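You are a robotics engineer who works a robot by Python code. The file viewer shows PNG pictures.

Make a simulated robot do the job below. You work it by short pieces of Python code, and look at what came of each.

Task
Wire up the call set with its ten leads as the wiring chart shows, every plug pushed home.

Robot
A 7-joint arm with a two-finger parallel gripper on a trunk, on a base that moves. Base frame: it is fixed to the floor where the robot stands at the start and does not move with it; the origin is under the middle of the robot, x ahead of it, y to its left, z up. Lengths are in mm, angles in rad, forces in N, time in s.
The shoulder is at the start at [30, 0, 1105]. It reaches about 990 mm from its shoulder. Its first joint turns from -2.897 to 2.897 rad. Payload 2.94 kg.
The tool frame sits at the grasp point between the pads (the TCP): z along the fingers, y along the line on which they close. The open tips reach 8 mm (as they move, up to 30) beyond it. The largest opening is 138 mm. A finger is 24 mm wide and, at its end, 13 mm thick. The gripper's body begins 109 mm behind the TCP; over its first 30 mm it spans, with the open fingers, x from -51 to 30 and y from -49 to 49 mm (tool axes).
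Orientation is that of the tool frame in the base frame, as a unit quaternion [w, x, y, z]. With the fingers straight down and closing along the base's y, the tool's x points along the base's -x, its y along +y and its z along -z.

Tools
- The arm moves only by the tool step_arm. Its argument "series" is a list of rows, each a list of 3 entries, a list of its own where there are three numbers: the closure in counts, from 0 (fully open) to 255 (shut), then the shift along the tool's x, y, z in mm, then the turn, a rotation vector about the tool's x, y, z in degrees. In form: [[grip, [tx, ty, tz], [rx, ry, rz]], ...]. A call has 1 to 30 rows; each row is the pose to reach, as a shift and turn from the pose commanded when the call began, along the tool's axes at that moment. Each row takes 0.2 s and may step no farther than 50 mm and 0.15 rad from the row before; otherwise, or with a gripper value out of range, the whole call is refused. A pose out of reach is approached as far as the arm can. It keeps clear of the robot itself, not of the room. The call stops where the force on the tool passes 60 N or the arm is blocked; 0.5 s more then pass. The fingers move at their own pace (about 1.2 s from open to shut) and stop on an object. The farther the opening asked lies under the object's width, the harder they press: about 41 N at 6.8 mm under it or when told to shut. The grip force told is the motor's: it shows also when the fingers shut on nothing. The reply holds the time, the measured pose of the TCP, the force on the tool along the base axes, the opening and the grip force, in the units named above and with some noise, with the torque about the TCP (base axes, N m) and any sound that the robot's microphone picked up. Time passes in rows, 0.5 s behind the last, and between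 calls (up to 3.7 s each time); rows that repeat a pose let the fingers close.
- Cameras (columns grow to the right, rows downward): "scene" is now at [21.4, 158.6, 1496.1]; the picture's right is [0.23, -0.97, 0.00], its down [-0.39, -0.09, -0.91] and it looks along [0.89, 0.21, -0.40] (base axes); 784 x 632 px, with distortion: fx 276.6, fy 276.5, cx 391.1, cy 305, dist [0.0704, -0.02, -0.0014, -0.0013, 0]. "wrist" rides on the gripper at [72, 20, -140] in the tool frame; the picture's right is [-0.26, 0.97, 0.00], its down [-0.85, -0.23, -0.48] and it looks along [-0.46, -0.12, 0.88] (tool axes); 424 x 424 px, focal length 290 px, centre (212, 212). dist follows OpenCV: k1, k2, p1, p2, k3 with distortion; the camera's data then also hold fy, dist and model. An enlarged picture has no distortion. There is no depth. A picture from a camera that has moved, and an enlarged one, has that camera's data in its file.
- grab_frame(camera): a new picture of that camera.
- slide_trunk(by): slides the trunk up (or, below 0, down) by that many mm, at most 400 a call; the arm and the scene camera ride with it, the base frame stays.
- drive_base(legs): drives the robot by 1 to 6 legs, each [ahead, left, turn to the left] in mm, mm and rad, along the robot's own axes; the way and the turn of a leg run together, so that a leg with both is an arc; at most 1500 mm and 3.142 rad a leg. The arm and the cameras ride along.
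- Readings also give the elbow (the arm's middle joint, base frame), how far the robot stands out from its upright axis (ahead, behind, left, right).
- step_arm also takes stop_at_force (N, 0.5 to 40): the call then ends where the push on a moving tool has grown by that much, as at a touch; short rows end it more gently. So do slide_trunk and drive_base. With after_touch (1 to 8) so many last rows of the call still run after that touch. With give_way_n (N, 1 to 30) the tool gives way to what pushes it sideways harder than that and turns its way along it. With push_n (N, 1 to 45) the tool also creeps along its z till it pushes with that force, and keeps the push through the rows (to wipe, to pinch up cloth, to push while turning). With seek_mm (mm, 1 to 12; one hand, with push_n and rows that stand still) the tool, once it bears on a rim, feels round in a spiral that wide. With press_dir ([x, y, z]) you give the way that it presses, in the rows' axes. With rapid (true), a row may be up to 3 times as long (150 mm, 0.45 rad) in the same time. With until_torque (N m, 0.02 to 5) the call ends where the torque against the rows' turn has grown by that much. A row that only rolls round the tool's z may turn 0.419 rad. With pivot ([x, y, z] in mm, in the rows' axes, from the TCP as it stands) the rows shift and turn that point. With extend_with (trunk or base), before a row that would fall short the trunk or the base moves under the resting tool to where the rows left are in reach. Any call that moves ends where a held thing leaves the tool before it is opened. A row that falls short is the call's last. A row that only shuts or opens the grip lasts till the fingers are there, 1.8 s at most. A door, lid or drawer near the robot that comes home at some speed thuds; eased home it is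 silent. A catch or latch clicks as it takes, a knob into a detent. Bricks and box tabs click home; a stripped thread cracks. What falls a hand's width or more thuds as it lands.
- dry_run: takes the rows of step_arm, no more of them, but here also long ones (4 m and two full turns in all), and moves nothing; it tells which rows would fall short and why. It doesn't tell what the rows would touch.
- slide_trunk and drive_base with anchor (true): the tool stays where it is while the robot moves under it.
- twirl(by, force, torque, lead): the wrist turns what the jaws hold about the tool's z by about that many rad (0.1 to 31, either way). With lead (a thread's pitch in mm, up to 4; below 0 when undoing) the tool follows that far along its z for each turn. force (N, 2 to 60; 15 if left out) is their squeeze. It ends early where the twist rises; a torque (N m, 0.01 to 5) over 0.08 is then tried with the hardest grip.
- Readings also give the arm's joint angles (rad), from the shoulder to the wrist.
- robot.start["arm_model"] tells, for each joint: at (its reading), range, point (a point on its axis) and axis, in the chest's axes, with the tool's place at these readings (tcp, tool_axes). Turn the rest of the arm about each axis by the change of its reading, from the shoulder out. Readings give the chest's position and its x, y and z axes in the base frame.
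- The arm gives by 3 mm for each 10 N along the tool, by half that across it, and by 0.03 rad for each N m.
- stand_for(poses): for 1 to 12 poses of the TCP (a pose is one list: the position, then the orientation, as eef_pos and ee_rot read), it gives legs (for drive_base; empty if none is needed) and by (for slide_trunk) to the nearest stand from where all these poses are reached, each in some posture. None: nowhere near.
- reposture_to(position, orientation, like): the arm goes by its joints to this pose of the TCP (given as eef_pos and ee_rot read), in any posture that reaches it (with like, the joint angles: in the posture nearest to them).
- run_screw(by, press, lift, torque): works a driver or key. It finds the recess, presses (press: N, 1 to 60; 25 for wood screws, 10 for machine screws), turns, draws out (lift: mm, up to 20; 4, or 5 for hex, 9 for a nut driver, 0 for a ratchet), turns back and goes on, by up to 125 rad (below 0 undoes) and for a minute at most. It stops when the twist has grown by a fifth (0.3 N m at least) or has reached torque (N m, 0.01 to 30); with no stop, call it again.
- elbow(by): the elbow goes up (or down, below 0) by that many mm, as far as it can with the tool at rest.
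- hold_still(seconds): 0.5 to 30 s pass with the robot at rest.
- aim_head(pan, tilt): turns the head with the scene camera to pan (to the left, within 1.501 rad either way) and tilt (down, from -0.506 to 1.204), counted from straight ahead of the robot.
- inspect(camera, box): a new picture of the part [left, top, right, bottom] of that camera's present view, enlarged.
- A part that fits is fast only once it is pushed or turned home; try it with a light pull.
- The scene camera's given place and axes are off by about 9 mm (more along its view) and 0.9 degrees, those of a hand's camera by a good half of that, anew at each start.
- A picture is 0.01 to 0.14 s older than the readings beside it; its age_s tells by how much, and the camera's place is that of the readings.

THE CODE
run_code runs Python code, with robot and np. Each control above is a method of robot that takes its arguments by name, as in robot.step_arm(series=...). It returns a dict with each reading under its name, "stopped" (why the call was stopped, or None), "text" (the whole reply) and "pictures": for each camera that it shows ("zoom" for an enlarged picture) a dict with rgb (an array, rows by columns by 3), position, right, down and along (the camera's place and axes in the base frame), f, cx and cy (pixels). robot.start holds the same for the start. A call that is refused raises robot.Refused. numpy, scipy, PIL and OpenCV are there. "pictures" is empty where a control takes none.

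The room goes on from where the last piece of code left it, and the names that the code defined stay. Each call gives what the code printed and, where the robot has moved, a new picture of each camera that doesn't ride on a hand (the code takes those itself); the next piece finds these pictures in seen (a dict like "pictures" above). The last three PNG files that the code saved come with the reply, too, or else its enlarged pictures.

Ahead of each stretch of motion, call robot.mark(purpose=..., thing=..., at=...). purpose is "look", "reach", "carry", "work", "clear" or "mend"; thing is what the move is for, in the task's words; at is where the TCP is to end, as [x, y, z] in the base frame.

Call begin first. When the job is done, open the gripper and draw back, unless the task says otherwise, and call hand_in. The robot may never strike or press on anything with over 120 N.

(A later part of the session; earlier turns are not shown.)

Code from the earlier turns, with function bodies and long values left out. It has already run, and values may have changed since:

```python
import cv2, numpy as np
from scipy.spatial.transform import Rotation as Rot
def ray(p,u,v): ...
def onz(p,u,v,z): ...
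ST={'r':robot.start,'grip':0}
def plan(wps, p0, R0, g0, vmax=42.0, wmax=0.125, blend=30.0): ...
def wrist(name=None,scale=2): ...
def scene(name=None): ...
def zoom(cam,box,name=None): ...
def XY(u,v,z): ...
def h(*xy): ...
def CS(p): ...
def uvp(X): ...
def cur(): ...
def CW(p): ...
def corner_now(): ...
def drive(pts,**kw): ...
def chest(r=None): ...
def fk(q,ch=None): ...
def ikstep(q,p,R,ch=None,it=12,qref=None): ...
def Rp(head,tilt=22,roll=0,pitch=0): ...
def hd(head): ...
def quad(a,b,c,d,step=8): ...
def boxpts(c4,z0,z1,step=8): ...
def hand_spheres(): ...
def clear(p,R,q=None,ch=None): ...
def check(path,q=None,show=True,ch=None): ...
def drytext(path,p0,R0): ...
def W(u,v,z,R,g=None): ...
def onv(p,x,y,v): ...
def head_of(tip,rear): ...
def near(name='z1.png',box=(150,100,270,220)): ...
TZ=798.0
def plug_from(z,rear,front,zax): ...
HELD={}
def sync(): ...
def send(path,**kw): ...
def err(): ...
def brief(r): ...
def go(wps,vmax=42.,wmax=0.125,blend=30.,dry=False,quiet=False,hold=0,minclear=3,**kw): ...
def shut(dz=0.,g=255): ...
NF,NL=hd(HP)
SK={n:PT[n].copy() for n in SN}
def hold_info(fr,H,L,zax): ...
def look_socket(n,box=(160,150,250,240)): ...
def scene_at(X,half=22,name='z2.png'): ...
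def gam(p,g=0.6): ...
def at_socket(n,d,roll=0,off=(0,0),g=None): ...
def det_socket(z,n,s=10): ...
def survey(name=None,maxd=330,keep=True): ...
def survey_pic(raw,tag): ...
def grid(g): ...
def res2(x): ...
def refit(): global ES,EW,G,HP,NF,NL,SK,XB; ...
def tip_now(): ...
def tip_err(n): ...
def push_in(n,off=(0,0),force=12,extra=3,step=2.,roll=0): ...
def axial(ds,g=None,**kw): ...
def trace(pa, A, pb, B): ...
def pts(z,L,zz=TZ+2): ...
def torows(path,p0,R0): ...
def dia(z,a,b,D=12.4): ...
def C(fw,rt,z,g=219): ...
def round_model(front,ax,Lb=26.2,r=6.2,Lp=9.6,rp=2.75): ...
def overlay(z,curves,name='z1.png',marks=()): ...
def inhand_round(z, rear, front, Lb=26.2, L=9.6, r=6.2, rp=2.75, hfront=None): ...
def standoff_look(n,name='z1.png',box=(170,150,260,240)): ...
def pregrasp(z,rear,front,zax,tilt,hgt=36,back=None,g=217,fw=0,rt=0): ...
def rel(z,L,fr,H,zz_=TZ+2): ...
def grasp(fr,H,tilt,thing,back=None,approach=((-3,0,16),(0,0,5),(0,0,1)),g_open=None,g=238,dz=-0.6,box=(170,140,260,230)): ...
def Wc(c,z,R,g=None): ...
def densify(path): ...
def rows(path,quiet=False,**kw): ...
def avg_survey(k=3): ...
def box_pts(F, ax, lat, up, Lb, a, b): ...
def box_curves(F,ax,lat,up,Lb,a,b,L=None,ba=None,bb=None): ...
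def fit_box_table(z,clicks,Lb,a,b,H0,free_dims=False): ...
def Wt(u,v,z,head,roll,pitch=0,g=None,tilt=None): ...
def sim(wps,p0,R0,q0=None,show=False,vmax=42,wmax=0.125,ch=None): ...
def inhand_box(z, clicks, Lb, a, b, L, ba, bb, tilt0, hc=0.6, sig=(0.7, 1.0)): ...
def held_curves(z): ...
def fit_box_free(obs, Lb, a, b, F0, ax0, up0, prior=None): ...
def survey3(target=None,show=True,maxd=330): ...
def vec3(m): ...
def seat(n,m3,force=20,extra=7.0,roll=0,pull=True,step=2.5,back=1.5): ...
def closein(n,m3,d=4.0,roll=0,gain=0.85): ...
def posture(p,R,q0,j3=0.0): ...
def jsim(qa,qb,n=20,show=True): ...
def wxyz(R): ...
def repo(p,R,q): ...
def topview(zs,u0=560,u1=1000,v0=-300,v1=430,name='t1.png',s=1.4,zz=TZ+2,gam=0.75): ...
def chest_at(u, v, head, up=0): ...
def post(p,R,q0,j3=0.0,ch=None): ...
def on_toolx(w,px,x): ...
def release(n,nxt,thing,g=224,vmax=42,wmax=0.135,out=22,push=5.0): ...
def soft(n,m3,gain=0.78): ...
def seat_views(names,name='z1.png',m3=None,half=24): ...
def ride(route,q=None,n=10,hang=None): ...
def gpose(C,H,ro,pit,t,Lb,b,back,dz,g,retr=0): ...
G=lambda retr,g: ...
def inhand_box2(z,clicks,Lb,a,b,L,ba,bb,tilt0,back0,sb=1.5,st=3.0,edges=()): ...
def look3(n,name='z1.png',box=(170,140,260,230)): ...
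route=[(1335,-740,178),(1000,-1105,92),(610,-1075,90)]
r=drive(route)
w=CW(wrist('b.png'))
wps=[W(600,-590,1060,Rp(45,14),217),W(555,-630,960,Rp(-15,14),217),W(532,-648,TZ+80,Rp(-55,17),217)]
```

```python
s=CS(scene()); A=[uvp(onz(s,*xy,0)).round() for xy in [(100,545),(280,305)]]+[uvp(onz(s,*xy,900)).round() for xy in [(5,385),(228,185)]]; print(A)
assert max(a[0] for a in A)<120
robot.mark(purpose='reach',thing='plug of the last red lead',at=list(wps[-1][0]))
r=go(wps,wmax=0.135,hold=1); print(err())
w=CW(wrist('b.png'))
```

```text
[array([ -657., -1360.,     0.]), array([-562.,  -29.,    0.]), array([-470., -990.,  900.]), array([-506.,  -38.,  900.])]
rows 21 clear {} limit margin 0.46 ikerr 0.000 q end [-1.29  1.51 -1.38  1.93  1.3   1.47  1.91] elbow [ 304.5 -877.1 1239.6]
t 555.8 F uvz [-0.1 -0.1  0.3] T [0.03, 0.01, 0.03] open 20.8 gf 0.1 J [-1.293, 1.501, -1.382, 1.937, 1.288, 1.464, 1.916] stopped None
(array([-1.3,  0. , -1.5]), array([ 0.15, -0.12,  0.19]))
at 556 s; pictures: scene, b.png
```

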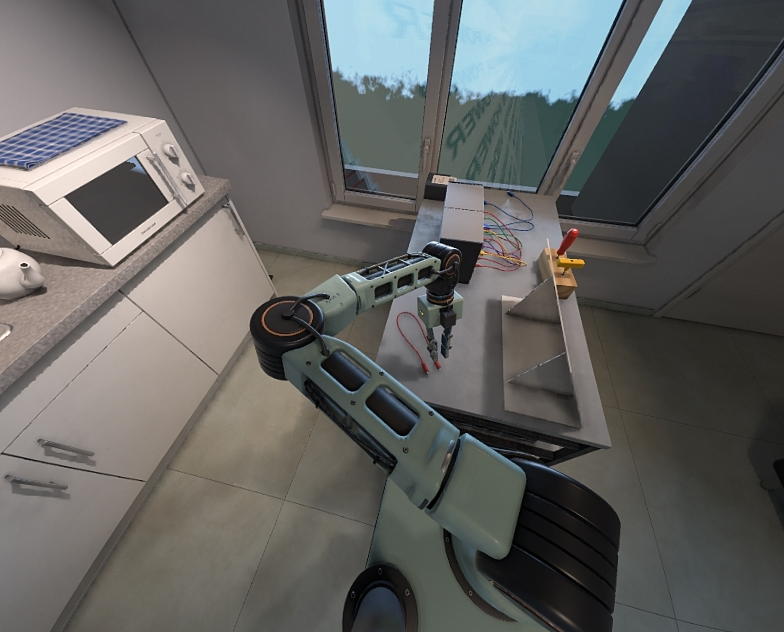

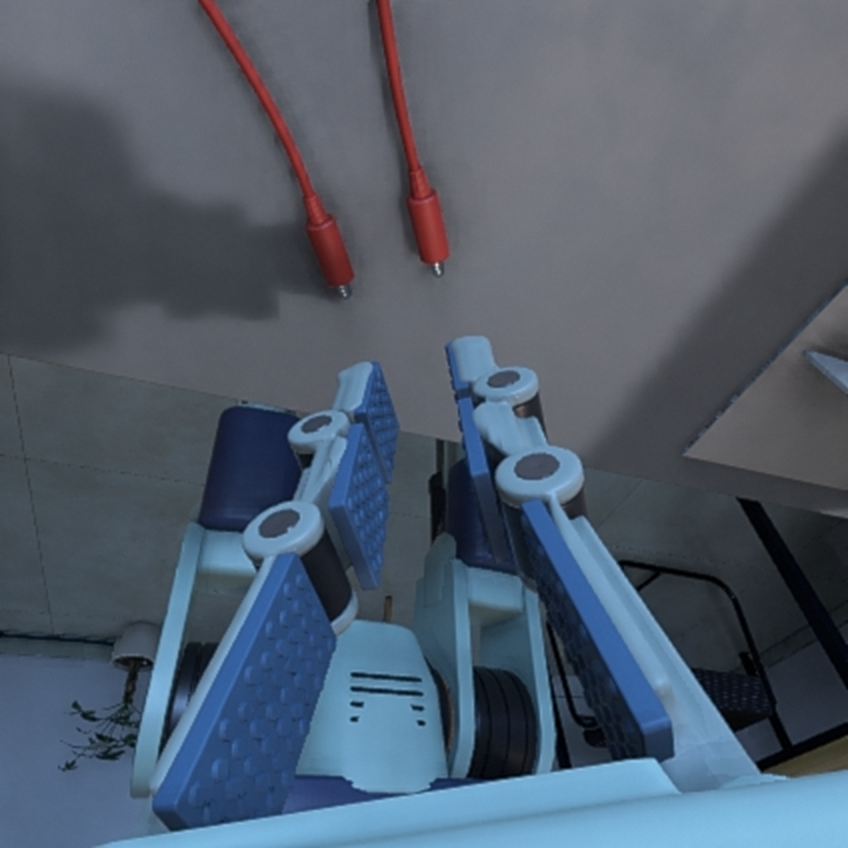

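```python
zw=near('z1.png',(180,78,246,144))
```

```text
at 556 s; pictures: z1.png
```

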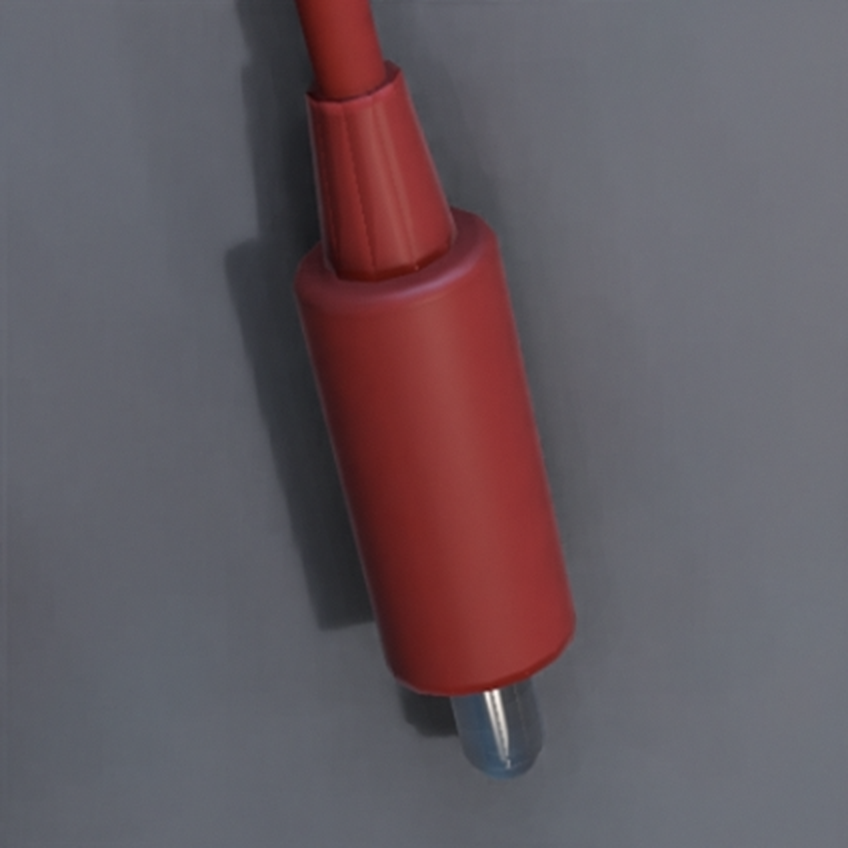

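```python
fr,H=plug_from(zw,(396,256),(481,645),TZ+6.2)
zw=grasp(fr,H,17.2,'plug of the last red lead',approach=((-3,0,20),(0,0,6),(0,0,1)))
```

```text
rear [ 532.6 -628.2  804.2] front [ 546.5 -650.   804.2] len 25.8 head 302.6
t 558.5 F uvz [ 0.5 -0.7 -0.7] T [0.0, -0.01, -0.02] open 12.3 gf 15.2 J [-1.208, 1.609, -1.25, 1.815, 1.403, 1.381, 1.986] stopped None
   >> mean force: [-0.08, -0.07, 0.19]
corner [ 535.1 -630.2  797.5] want [ 533.5 -629.6  796.4] (array([ 0.6, -0.6, -0.2]), array([ 0.06, -0.06, -0.06]))
at 559 s; pictures: scene, z1.png
```

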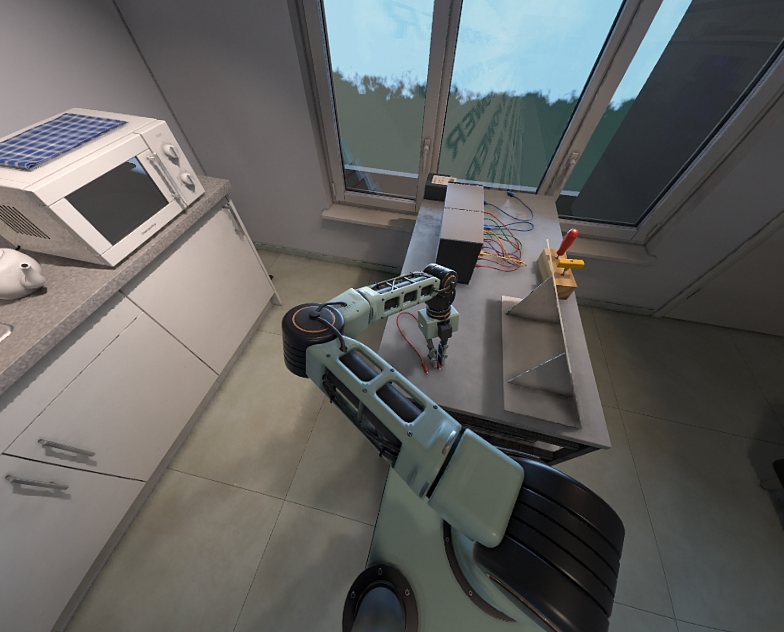

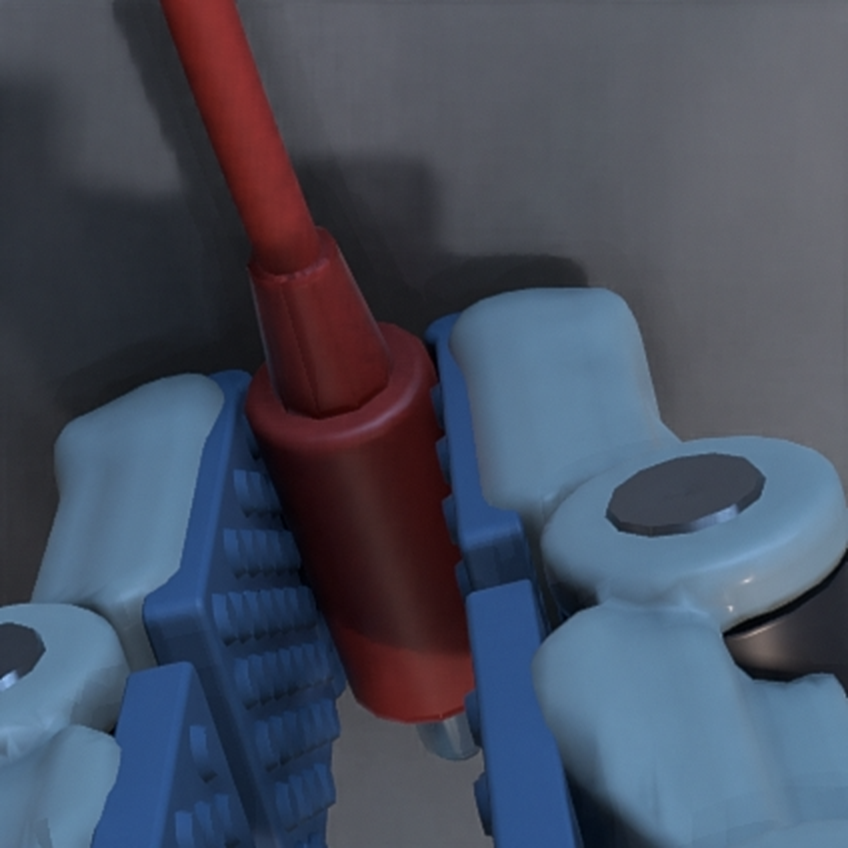

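```python
inhand_round(zw,(338,385),(426,662),Lb=25.7,L=9.6,rp=2.75); overlay(zw,held_curves(zw),'z1.png')
sync(); t0=uvp(tip_now()); print(t0)
lift=[Wt(t0[0]-3,t0[1]+5,t0[2]+70,-57,0),Wt(552,-620,1030,-25,0,0),Wt(590,-520,1250,35,0,10),Wt(650,-350,TZ+590,88,0,22)]
o=sim(lift,*ST['cmd'],show=4); print(o)
hang=HELD['tip']
route=[(965,-1100,124),(1215,-995,151),(1303,-720,172),(1292,-500,180)]
tr=ride(route,q=o['q'],hang=hang); print(tr[::3])
```

```text
tool y -0.46 0.03
[-22.297    0.      33.6381] tilt 16.7
[ 553.4 -658.7  804.2]
0 [-1.21  1.58 -1.28  1.83  1.37  1.4   1.98] elbow [ 316. -851. 1210.] wrist [ 493. -564. 1110.]
4 [-1.3   1.39 -1.51  1.85  1.12  1.5   1.7 ] elbow [ 308. -880. 1285.] wrist [ 466. -567. 1253.]
8 [-1.37  1.23 -1.67  1.79  0.9   1.48  1.29] elbow [ 316. -906. 1346.] wrist [ 445. -579. 1366.]
12 [-1.41  1.07 -1.78  1.72  0.74  1.39  0.86] elbow [ 336. -926. 1401.] wrist [ 447. -597. 1457.]
16 [-1.41  0.86 -1.81  1.64  0.66  1.23  0.41] elbow [ 380. -934. 1464.] wrist [ 489. -607. 1534.]
20 [-1.21  0.59 -1.63  1.5   0.67  1.05 -0.11] elbow [ 466. -910. 1524.] wrist [ 582. -583. 1585.]
{'n': 24, 'lim': 0.48, 'dq': 0.14, 'tot': 7.3, 'em': 0.0, 'cl': {}, 'q': array([-0.92,  0.49, -1.39,  1.33,  0.75,  1.07, -0.42]), 'elbow': array([ 522., -880., 1538.])}
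end [  965. -1100.] tool [569.0, -523.0]
end [1215. -995.] tool [600.0, -660.0]
end [1303. -720.] tool [609.0, -628.0]
end [1292. -500.] tool [592.0, -505.0]
{'chart': 343, 'stack': 411, 'block': 563, 'red': 508, 'yel': 518, 'printer': 819, 'window': 827, 'table': 496, 'base-table': 6}
[[649.0, -349.0], [611.0, -401.0], [584.0, -460.0], [569.0, -523.0], [571.0, -554.0], [579.0, -601.0], [594.0, -646.0], [602.0, -657.0], [606.0, -646.0], [608.0, -635.0], [609.0, -628.0], [606.0, -587.0], [600.0, -546.0], [592.0, -505.0]]
at 559 s; pictures: z1.png
```

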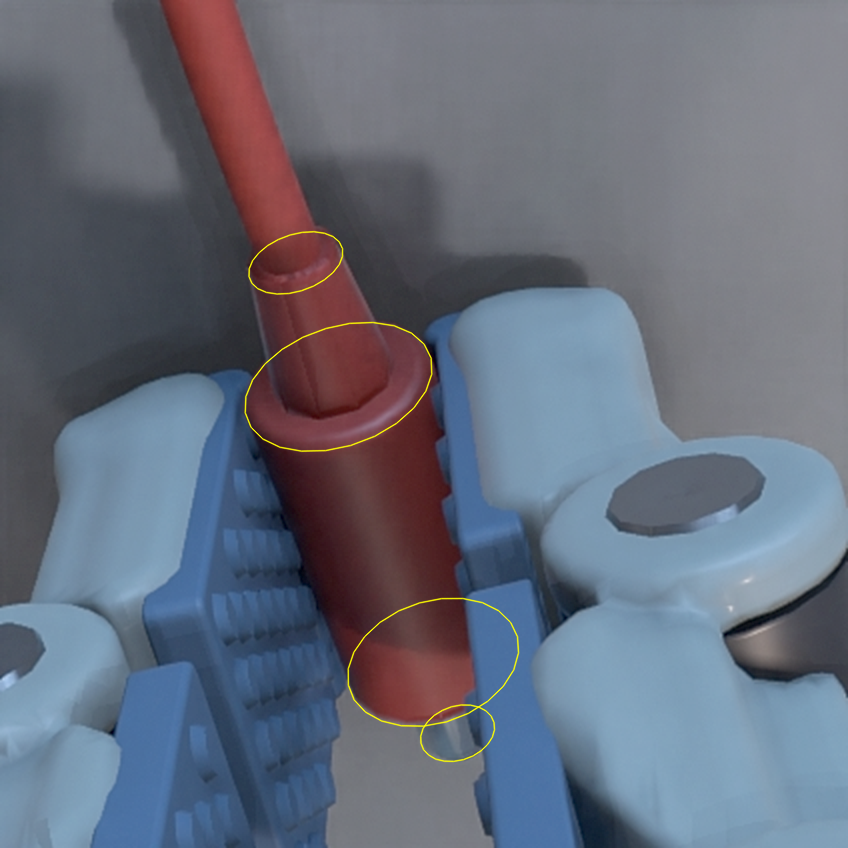

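```python
print(uvp(SK['ONE']),uvp(SK['SW_POWER']))
for st in [(1296,-520,187),(1296,-450,190),(1296,-400,192)]:
    ch=chest_at(*st); p_,R_,_,_=fk(np.array(o['q']),ch); R_=Rot.from_matrix(R_); tp=uvp(p_+R_.apply(HELD['tip']))
    lay=[Wt(596,-600,1290,186,0,20),Wt(628,-420,1070,184,0,9),Wt(630,-285,915,183,0,1),at_socket('ONE',20,off=(0,22)),at_socket('ONE',9),at_socket('ONE',-9.6)]
    o2=sim(lay,p_,R_,q0=o['q'],ch=ch); print(st,tp,o2)
```

```text
[ 610.4 -252.8  836.5] [ 605.5 -147.7  956.9]
(1296, -520, 187) [ 602.1 -610.5 1389.2] {'n': 18, 'lim': 0.76, 'dq': 0.09, 'tot': 5.4, 'em': 0.0, 'cl': {'chart': (-14, 'cam', 14), 'stack': (4, 'palm', 17)}, 'q': array([ 0.18,  1.3 , -0.77,  1.19,  1.24,  0.86, -1.18]), 'elbow': array([ 912., -477., 1297.])}
(1296, -450, 190) [ 607.8 -576.7 1389.2] {'n': 18, 'lim': 0.78, 'dq': 0.1, 'tot': 5.3, 'em': 0.0, 'cl': {'chart': (-14, 'cam', 14), 'stack': (4, 'palm', 17)}, 'q': array([ 0.1 ,  1.24, -0.74,  1.34,  1.27,  0.78, -1.16]), 'elbow': array([ 914., -458., 1317.])}
(1296, -400, 192) [ 612.7 -550.7 1389.2] {'n': 18, 'lim': 0.77, 'dq': 0.1, 'tot': 5.4, 'em': 0.0, 'cl': {'chart': (-15, 'cam', 14), 'stack': (4, 'palm', 17)}, 'q': array([ 0.04,  1.21, -0.74,  1.41,  1.28,  0.73, -1.13]), 'elbow': array([ 919., -443., 1328.])}
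at 559 s; pictures: none, as the robot has not moved
```

```python
st=(1296,-490,188)
ch=chest_at(*st); p_,R_,_,_=fk(np.array(o['q']),ch); R_=Rot.from_matrix(R_); tp=uvp(p_+R_.apply(HELD['tip']))
lay=[Wt(600,-590,1290,186,0,20),Wt(628,-400,1110,184,0,9),Wt(634,-254,985,183,0,1),at_socket('ONE',20,off=(0,70)),at_socket('ONE',16,off=(0,20)),at_socket('ONE',9),at_socket('ONE',-9.6)]
o2=sim(lay,p_,R_,q0=o['q'],ch=ch); print(st,tp,o2)
path=plan(lay,p_,R_,238); print([(clear(p,R)['chart'][0],clear(p,R)['stack'][0]) for p,R,g in path])
robot.mark(purpose='carry',thing='last red lead to SUPPLY ONE',at=list(lift[-1][0]))
r=go(lift,wmax=0.13,hold=1); print(err()); w=CW(wrist('b.png'))
```

```text
(1296, -490, 188) [ 603.8 -592.6 1389.2] {'n': 19, 'lim': 0.79, 'dq': 0.1, 'tot': 5.3, 'em': 0.0, 'cl': {'chart': (10, 'cam', 15), 'stack': (4, 'palm', 18)}, 'q': array([ 0.14,  1.27, -0.75,  1.26,  1.25,  0.82, -1.17]), 'elbow': array([ 912., -469., 1307.])}
[(331, 466), (298, 436), (265, 403), (237, 365), (212, 326), (187, 287), (163, 249), (141, 211), (120, 174), (103, 138), (92, 105), (80, 78), (58, 59), (40, 44), (19, 39), (10, 36), (14, 32), (27, 18), (37, 4)]
rows 24 clear {'table': (47, 'finger', 0)} limit margin 0.48 ikerr 0.000 q end [-0.92  0.49 -1.39  1.33  0.75  1.07 -0.42] elbow [ 522.2 -880.  1538. ]
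t 563.7 F uvz [ 0.3  0.9 -0.2] T [0.0, -0.01, 0.01] open 12.3 gf 15.6 J [-0.918, 0.494, -1.393, 1.337, 0.756, 1.07, -0.428] stopped None
(array([ 1.4,  0.7, -0.1]), array([ 0.06, -0.12,  0.17]))
at 564 s; pictures: scene, b.png
```

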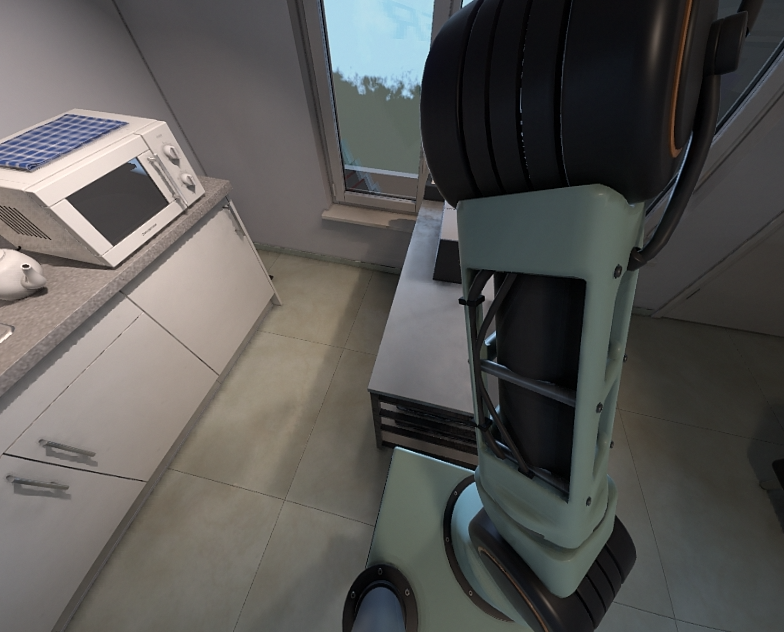

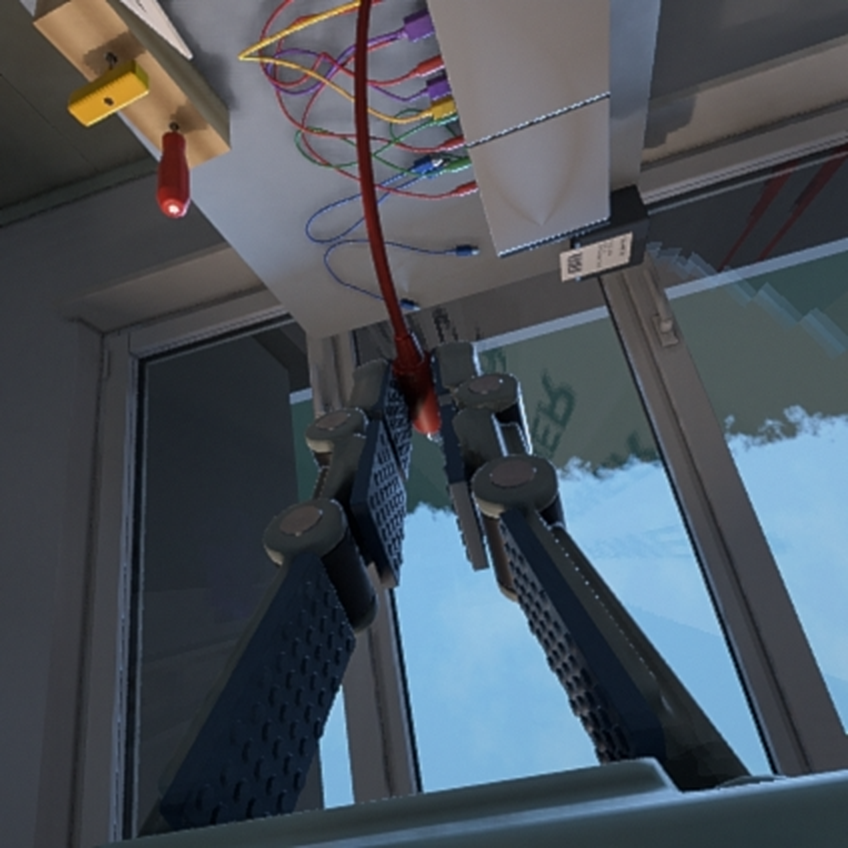

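```python
route=[(965,-1105,124),(1220,-998,151),(1306,-725,172),(1298,-490,188)]
tr=ride(route,hang=HELD['tip'])
robot.mark(purpose='carry',thing='last red lead to SUPPLY ONE',at=list(XY(630,-590,1410)))
r=drive(route); sync(); print(uvp(tip_now())); w=CW(wrist('b.png'))
```

```text
end [  965. -1105.] tool [572.0, -527.0]
end [1220. -998.] tool [607.0, -661.0]
end [1306. -725.] tool [613.0, -630.0]
end [1298. -490.] tool [606.0, -590.0]
{'chart': 342, 'stack': 411, 'block': 572, 'red': 507, 'yel': 519, 'printer': 820, 'window': 828, 'table': 500, 'base-table': 6}
t 575.0 F uvz [ 1.1  0.  -0.3] T [0.02, -0.01, -0.01] open 12.3 gf 15.1 J [-0.92, 0.494, -1.395, 1.339, 0.756, 1.068, -0.426] stopped None
[1303.3 -501.8 -171.6] [685.0, 283.0, 283.0, 283.0]
[ 614.  -604.3 1386.9]
at 576 s; pictures: scene, b.png
```

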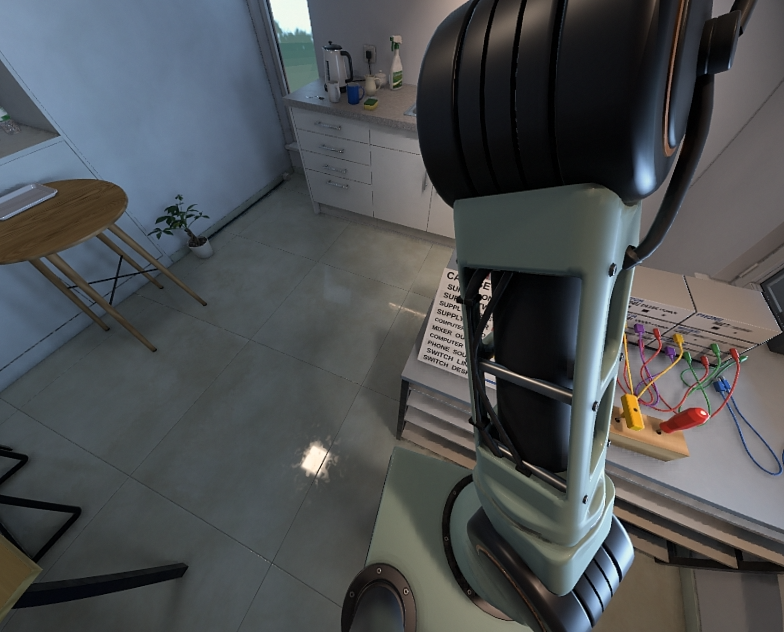

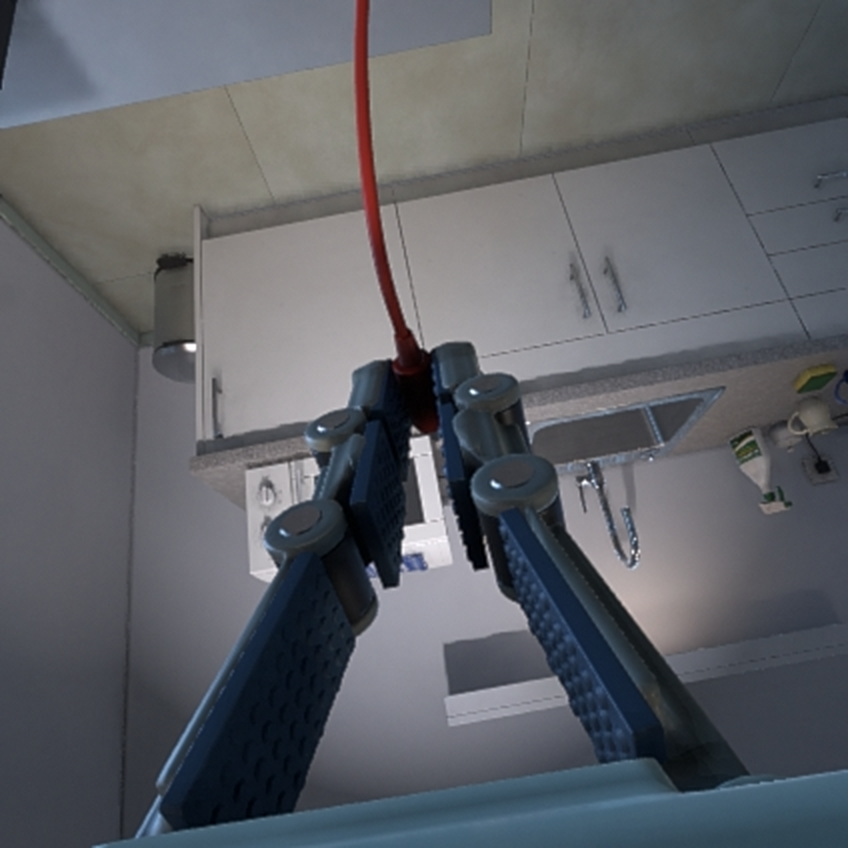

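```python
lay=[Wt(578,-606,1300,187,0,20),Wt(582,-590,1265,186,0,18),Wt(618,-410,1100,184,0,9),Wt(636,-262,985,183,0,1),at_socket('ONE',24,off=(0,125))]
print(sim(lay,*ST['cmd']))
robot.mark(purpose='carry',thing='last red lead to SUPPLY ONE',at=list(at_socket('ONE',9)[0]))
r=go(lay,vmax=38,hold=0); print(err()); m3=survey3(); w=CW(wrist('b.png'))
```

```text
{'n': 16, 'lim': 0.92, 'dq': 0.09, 'tot': 4.1, 'em': 0.0, 'cl': {'chart': (30, 'cam', 15)}, 'q': array([ 0.1 ,  1.05, -0.87,  1.38,  1.14,  0.96, -1.16]), 'elbow': array([ 950., -495., 1387.])}
rows 17 clear {'chart': (30, 'cam', 16), 'stack': (41, 'finger', 16)} limit margin 0.92 ikerr 0.000 q end [ 0.1   1.05 -0.87  1.38  1.14  0.96 -1.16] elbow [ 949.5 -495.5 1386.6]
t 579.8 F uvz [ 0.4  0.  -0.9] T [0.0, 0.04, -0.03] open 12.3 gf 15.2 J [0.103, 1.044, -0.857, 1.379, 1.126, 0.955, -1.15] stopped None
(array([-0.3,  0.9, -1. ]), array([-0.04,  0.02,  0.06]))
panel offset fwd,left,up [-1.56 -0.5  -0.26] {'SW_POWER': 0.13, 'ONE': 0.14}
at 580 s; pictures: scene, b.png
```

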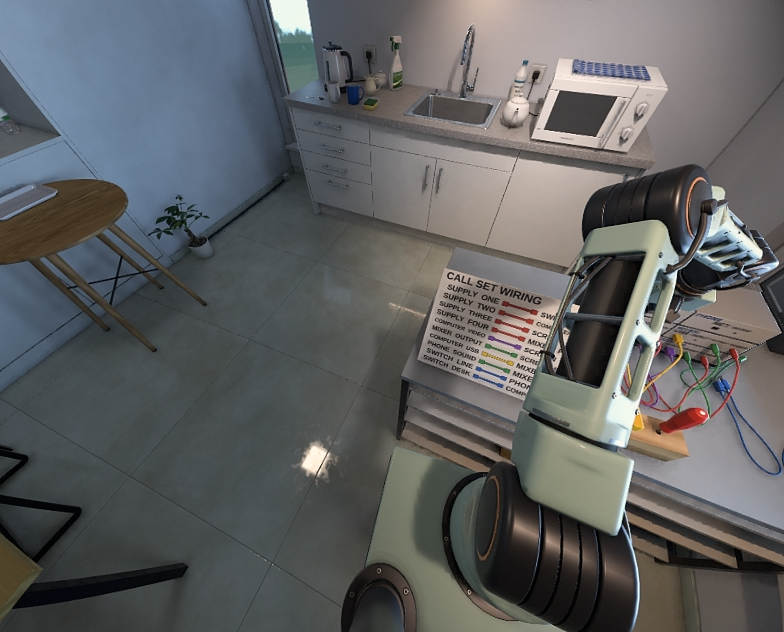

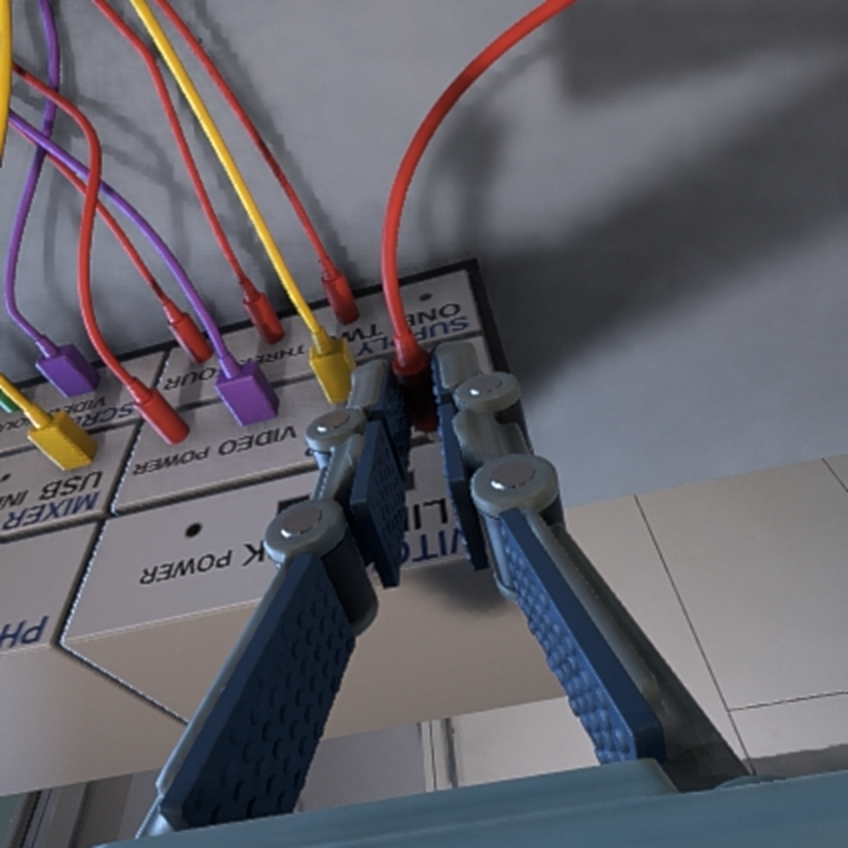

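```python
seat_views(['CO_USB','MI_USB'],'a.png',m3=m3)
r=go([at_socket('ONE',17,off=(0.5,50)),at_socket('ONE',13,off=(0,10)),at_socket('ONE',9)],vmax=32,hold=2); print(err())
z,m3=look3('ONE')
```

```text
rows 8 clear {'chart': (9, 'cam', 2), 'stack': (23, 'palm', 5), 'table': (59, 'finger', 5)} limit margin 0.79 ikerr 0.000 q end [ 0.17  1.27 -0.74  1.26  1.25  0.82 -1.2 ] elbow [ 925.2 -471.3 1309.3]
t 581.7 F uvz [ 0.3  0.5 -0.2] T [0.02, 0.01, -0.04] open 12.3 gf 16.2 J [0.168, 1.267, -0.745, 1.276, 1.258, 0.813, -1.21] stopped None
   >> mean force: [-0.18, 0.38, -0.2]
(array([ 1.5, -2.2, -1. ]), array([ 0.01, -0.04,  0.08]))
panel offset fwd,left,up [-0.    0.15  0.05] {'CO_NET': 0.0}
tip vs socket [-10.34   2.12  -1.04]
at 582 s; pictures: scene, a.png, z1.png
```

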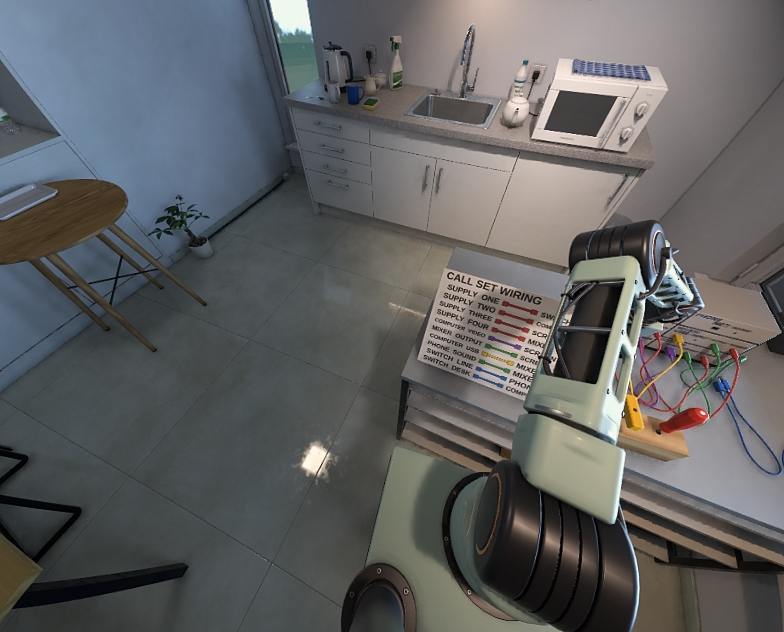

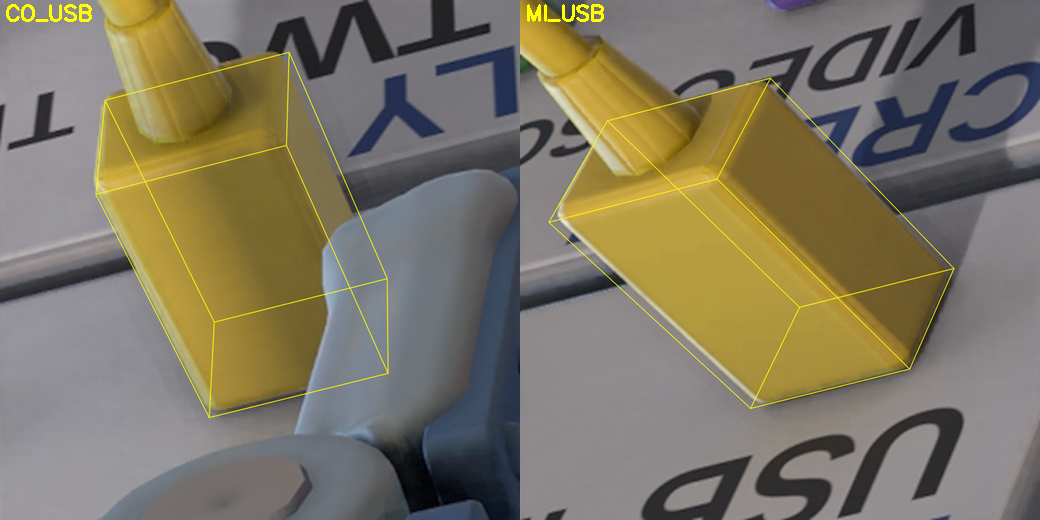

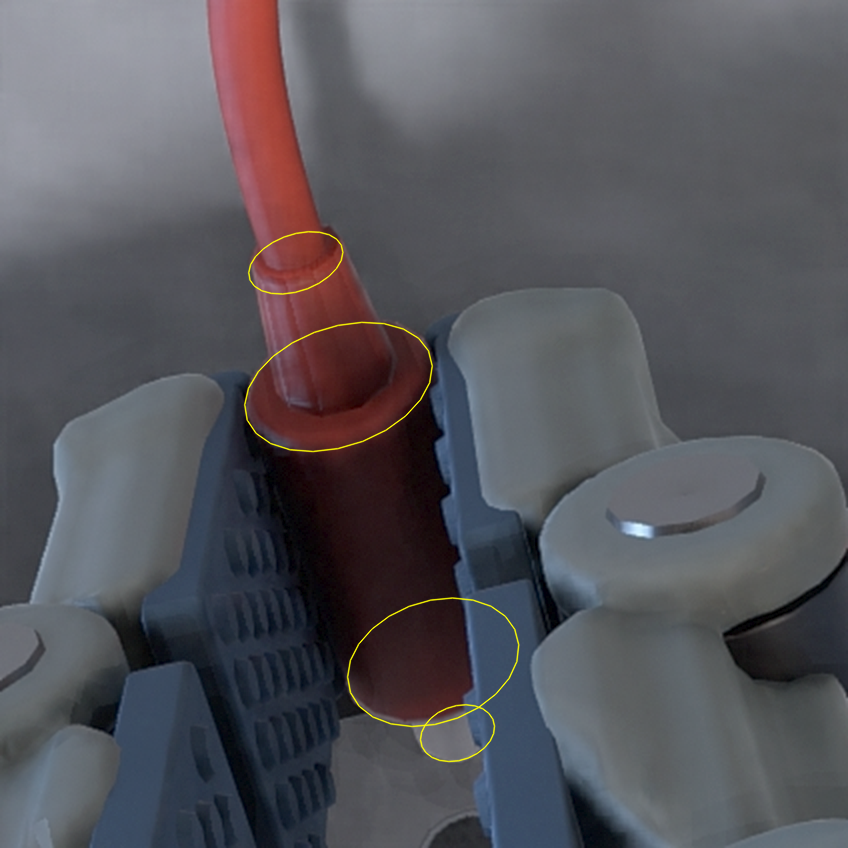

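```python
HELD['tip']=HELD['tip']+np.array([0,-0.5,0])
z=CW(zoom('wrist',(185,190,245,250))); overlay(z,held_curves(z),'a.png',marks=[SK['ONE']+vec3(m3)])
z,m3=closein('ONE',m3,d=4.5,gain=0.78)
z=CW(zoom('wrist',(185,190,245,250))); overlay(z,held_curves(z),'z1.png',marks=[SK['ONE']+vec3(m3)])
```

```text
tip vs socket [-3.17 -1.94  0.18]
at 582 s; pictures: scene, a.png, z1.png
```

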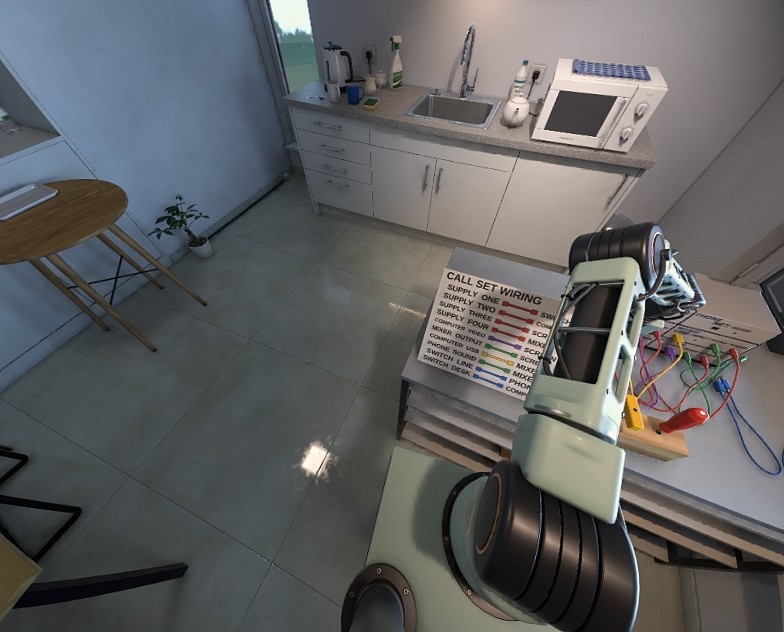

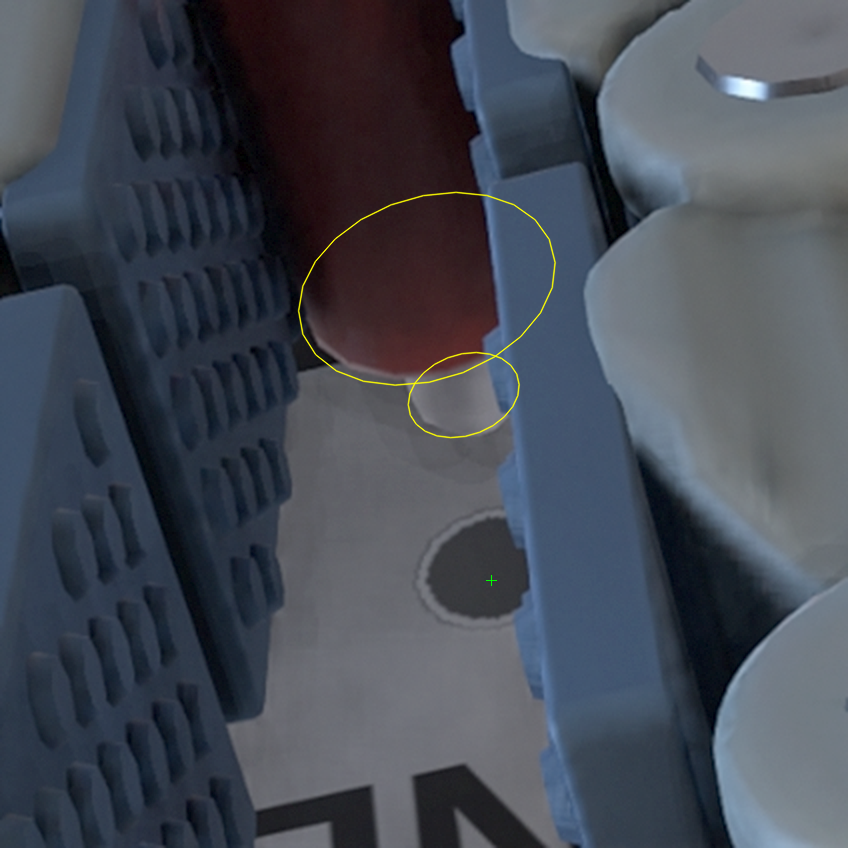

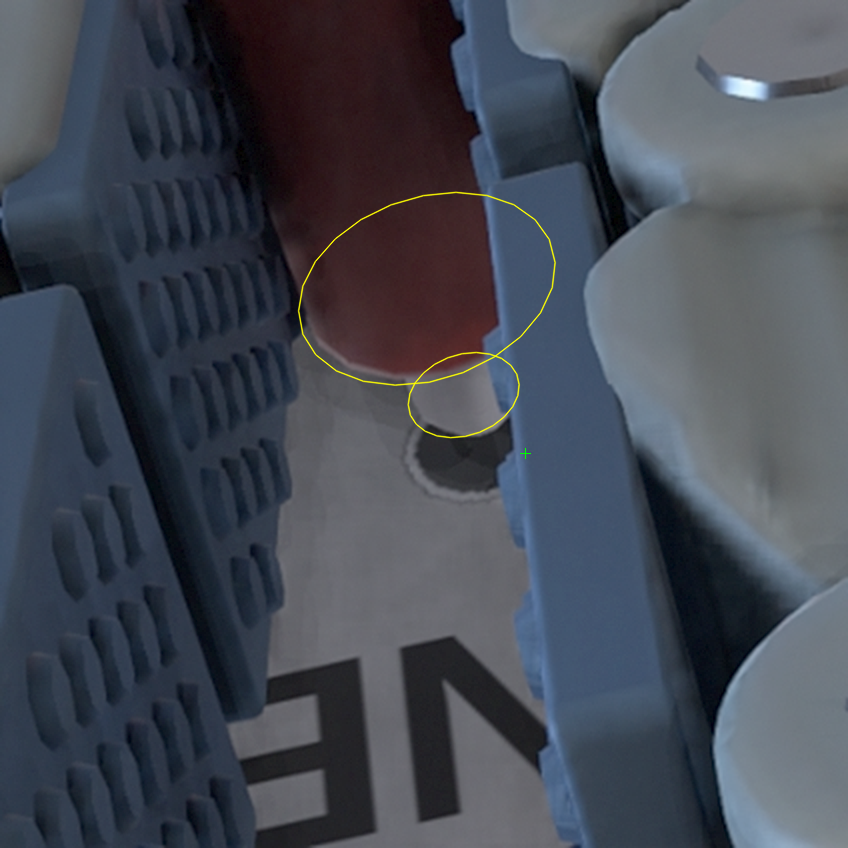

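```python
def m3_from(z,n,xy,fwd):
    o,d=ray(z,*h(*xy)); X=o+d*((SK[n]+NF*fwd-o)@NF)/(d@NF); e=X-SK[n]; return np.array([e@NF,e@NL,e[2]])
m3=m3_from(z,'ONE',(478,442),-1.2); p,R=z['tool']; e=p+R.apply(HELD['tip'])-SK['ONE']; print(m3.round(2),(np.array([e@NF,e@NL,e[2]])-m3).round(2),(tip_err('ONE')-m3).round(2))
e=tip_err('ONE')-m3
assert np.abs(e[1:]).max()<1.2
ok=seat('ONE',soft('ONE',m3,0.7),force=20,back=1.5)
z=CW(zoom('wrist',(170,140,260,230))); overlay(z,held_curves(z),'z1.png')
```

```text
[-1.2  -2.09 -0.29] [-1.97  0.15  0.47] [-1.97  0.15  0.47]
t 584.9 F uvz [ 8.8 -2.5  0.7] T [0.02, -0.21, 0.05] open 12.3 gf 15.8 J [0.187, 1.314, -0.761, 1.15, 1.206, 0.866, -1.11] stopped None
   >> heard: snap
pushed: tip [10.88  1.41  0.81] SNAP
t 585.8 F uvz [-5.9 -1.8 -1.4] T [-0.08, 0.1, 0.05] open 12.3 gf 15.6 J [0.178, 1.299, -0.764, 1.189, 1.244, 0.85, -1.154] stopped None
pulled: tip [10.33  1.57  0.03] force along 6.0
at 586 s; pictures: scene, z1.png
```

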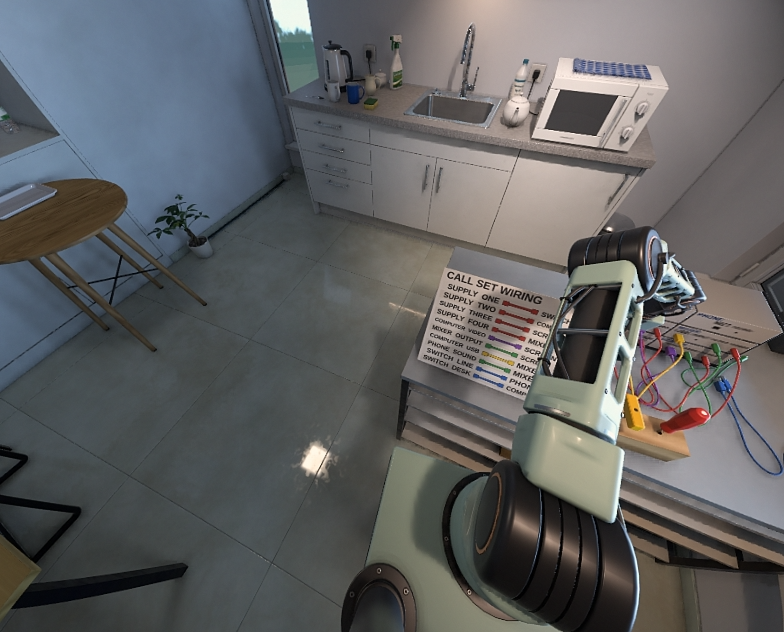

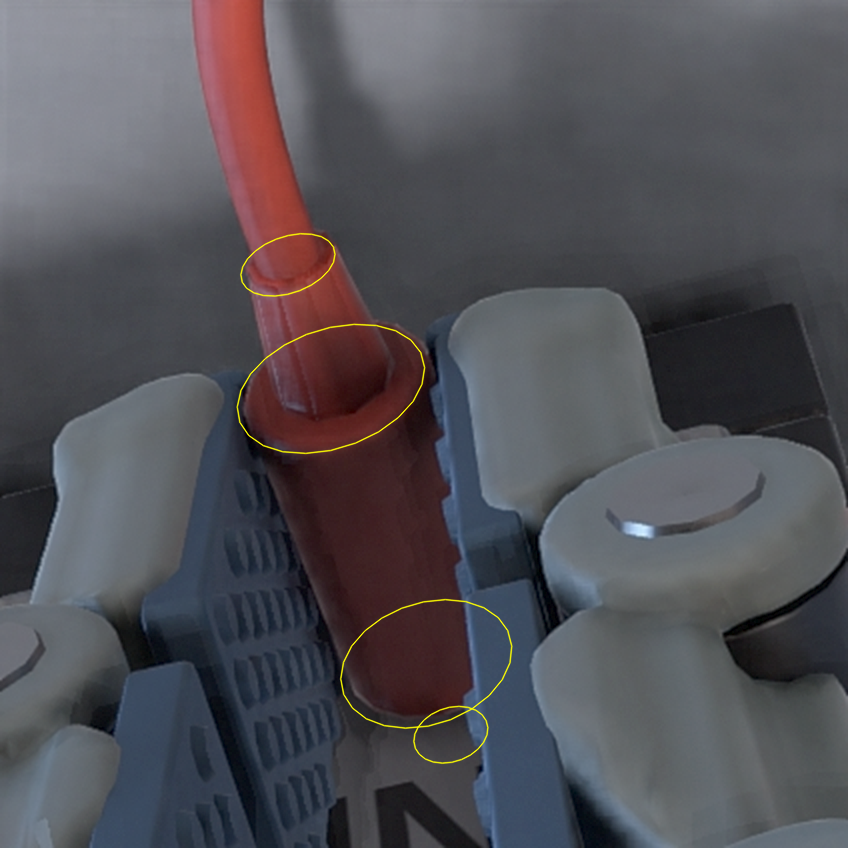

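```python
nxt=[W(648,-254,915,Rp(183,17),222),W(655,-250,1000,Rp(183,20),215),W(665,-225,1050,Rp(180,28),208)]
pc,Rc=ST['cmd']; o=sim(nxt,pc-Rc.apply([0,0,22]),Rc); print(o)
tr=ride([(1385,-30,178)],q=o['q'])
r=release('ONE',nxt,'blue lead on the right',g=224,push=7.0)
w=CW(wrist('b.png')); seat_views(['ONE'],'a.png')
```

```text
{'n': 7, 'lim': 0.84, 'dq': 0.07, 'tot': 1.3, 'em': 0.0, 'cl': {'chart': (8, 'cam', 1)}, 'q': array([ 0.11,  0.84, -0.9 ,  1.52,  1.22,  0.92, -1.28]), 'elbow': array([ 990., -490., 1449.])}
end [1385.  -30.] tool [810.0, 360.0]
{'chart': 97, 'stack': 98, 'block': 272, 'red': 156, 'yel': 213, 'printer': 327, 'window': 49, 'table': 277, 'base-table': 31}
rows 14 clear {'chart': (8, 'cam', 7), 'stack': (0, 'palm', 0), 'table': (59, 'finger', 0)} limit margin 0.74 ikerr 0.000 q end [ 0.11  0.84 -0.89  1.52  1.22  0.92 -1.28] elbow [ 990.4 -489.5 1448.8]
t 589.6 F uvz [ 0.8 -0.1  0. ] T [0.02, 0.02, 0.0] open 25.6 gf 0.1 J [0.11, 0.838, -0.894, 1.52, 1.222, 0.918, -1.288] stopped None
(array([-0.4,  0.9,  0.4]), array([-0.  , -0.21, -0.23]))
panel offset fwd,left,up [-0.42 -0.3  -0.05] {'SW_LINE': 0.12, 'SW_POWER': 0.11}
at 590 s; pictures: scene, b.png, a.png
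```

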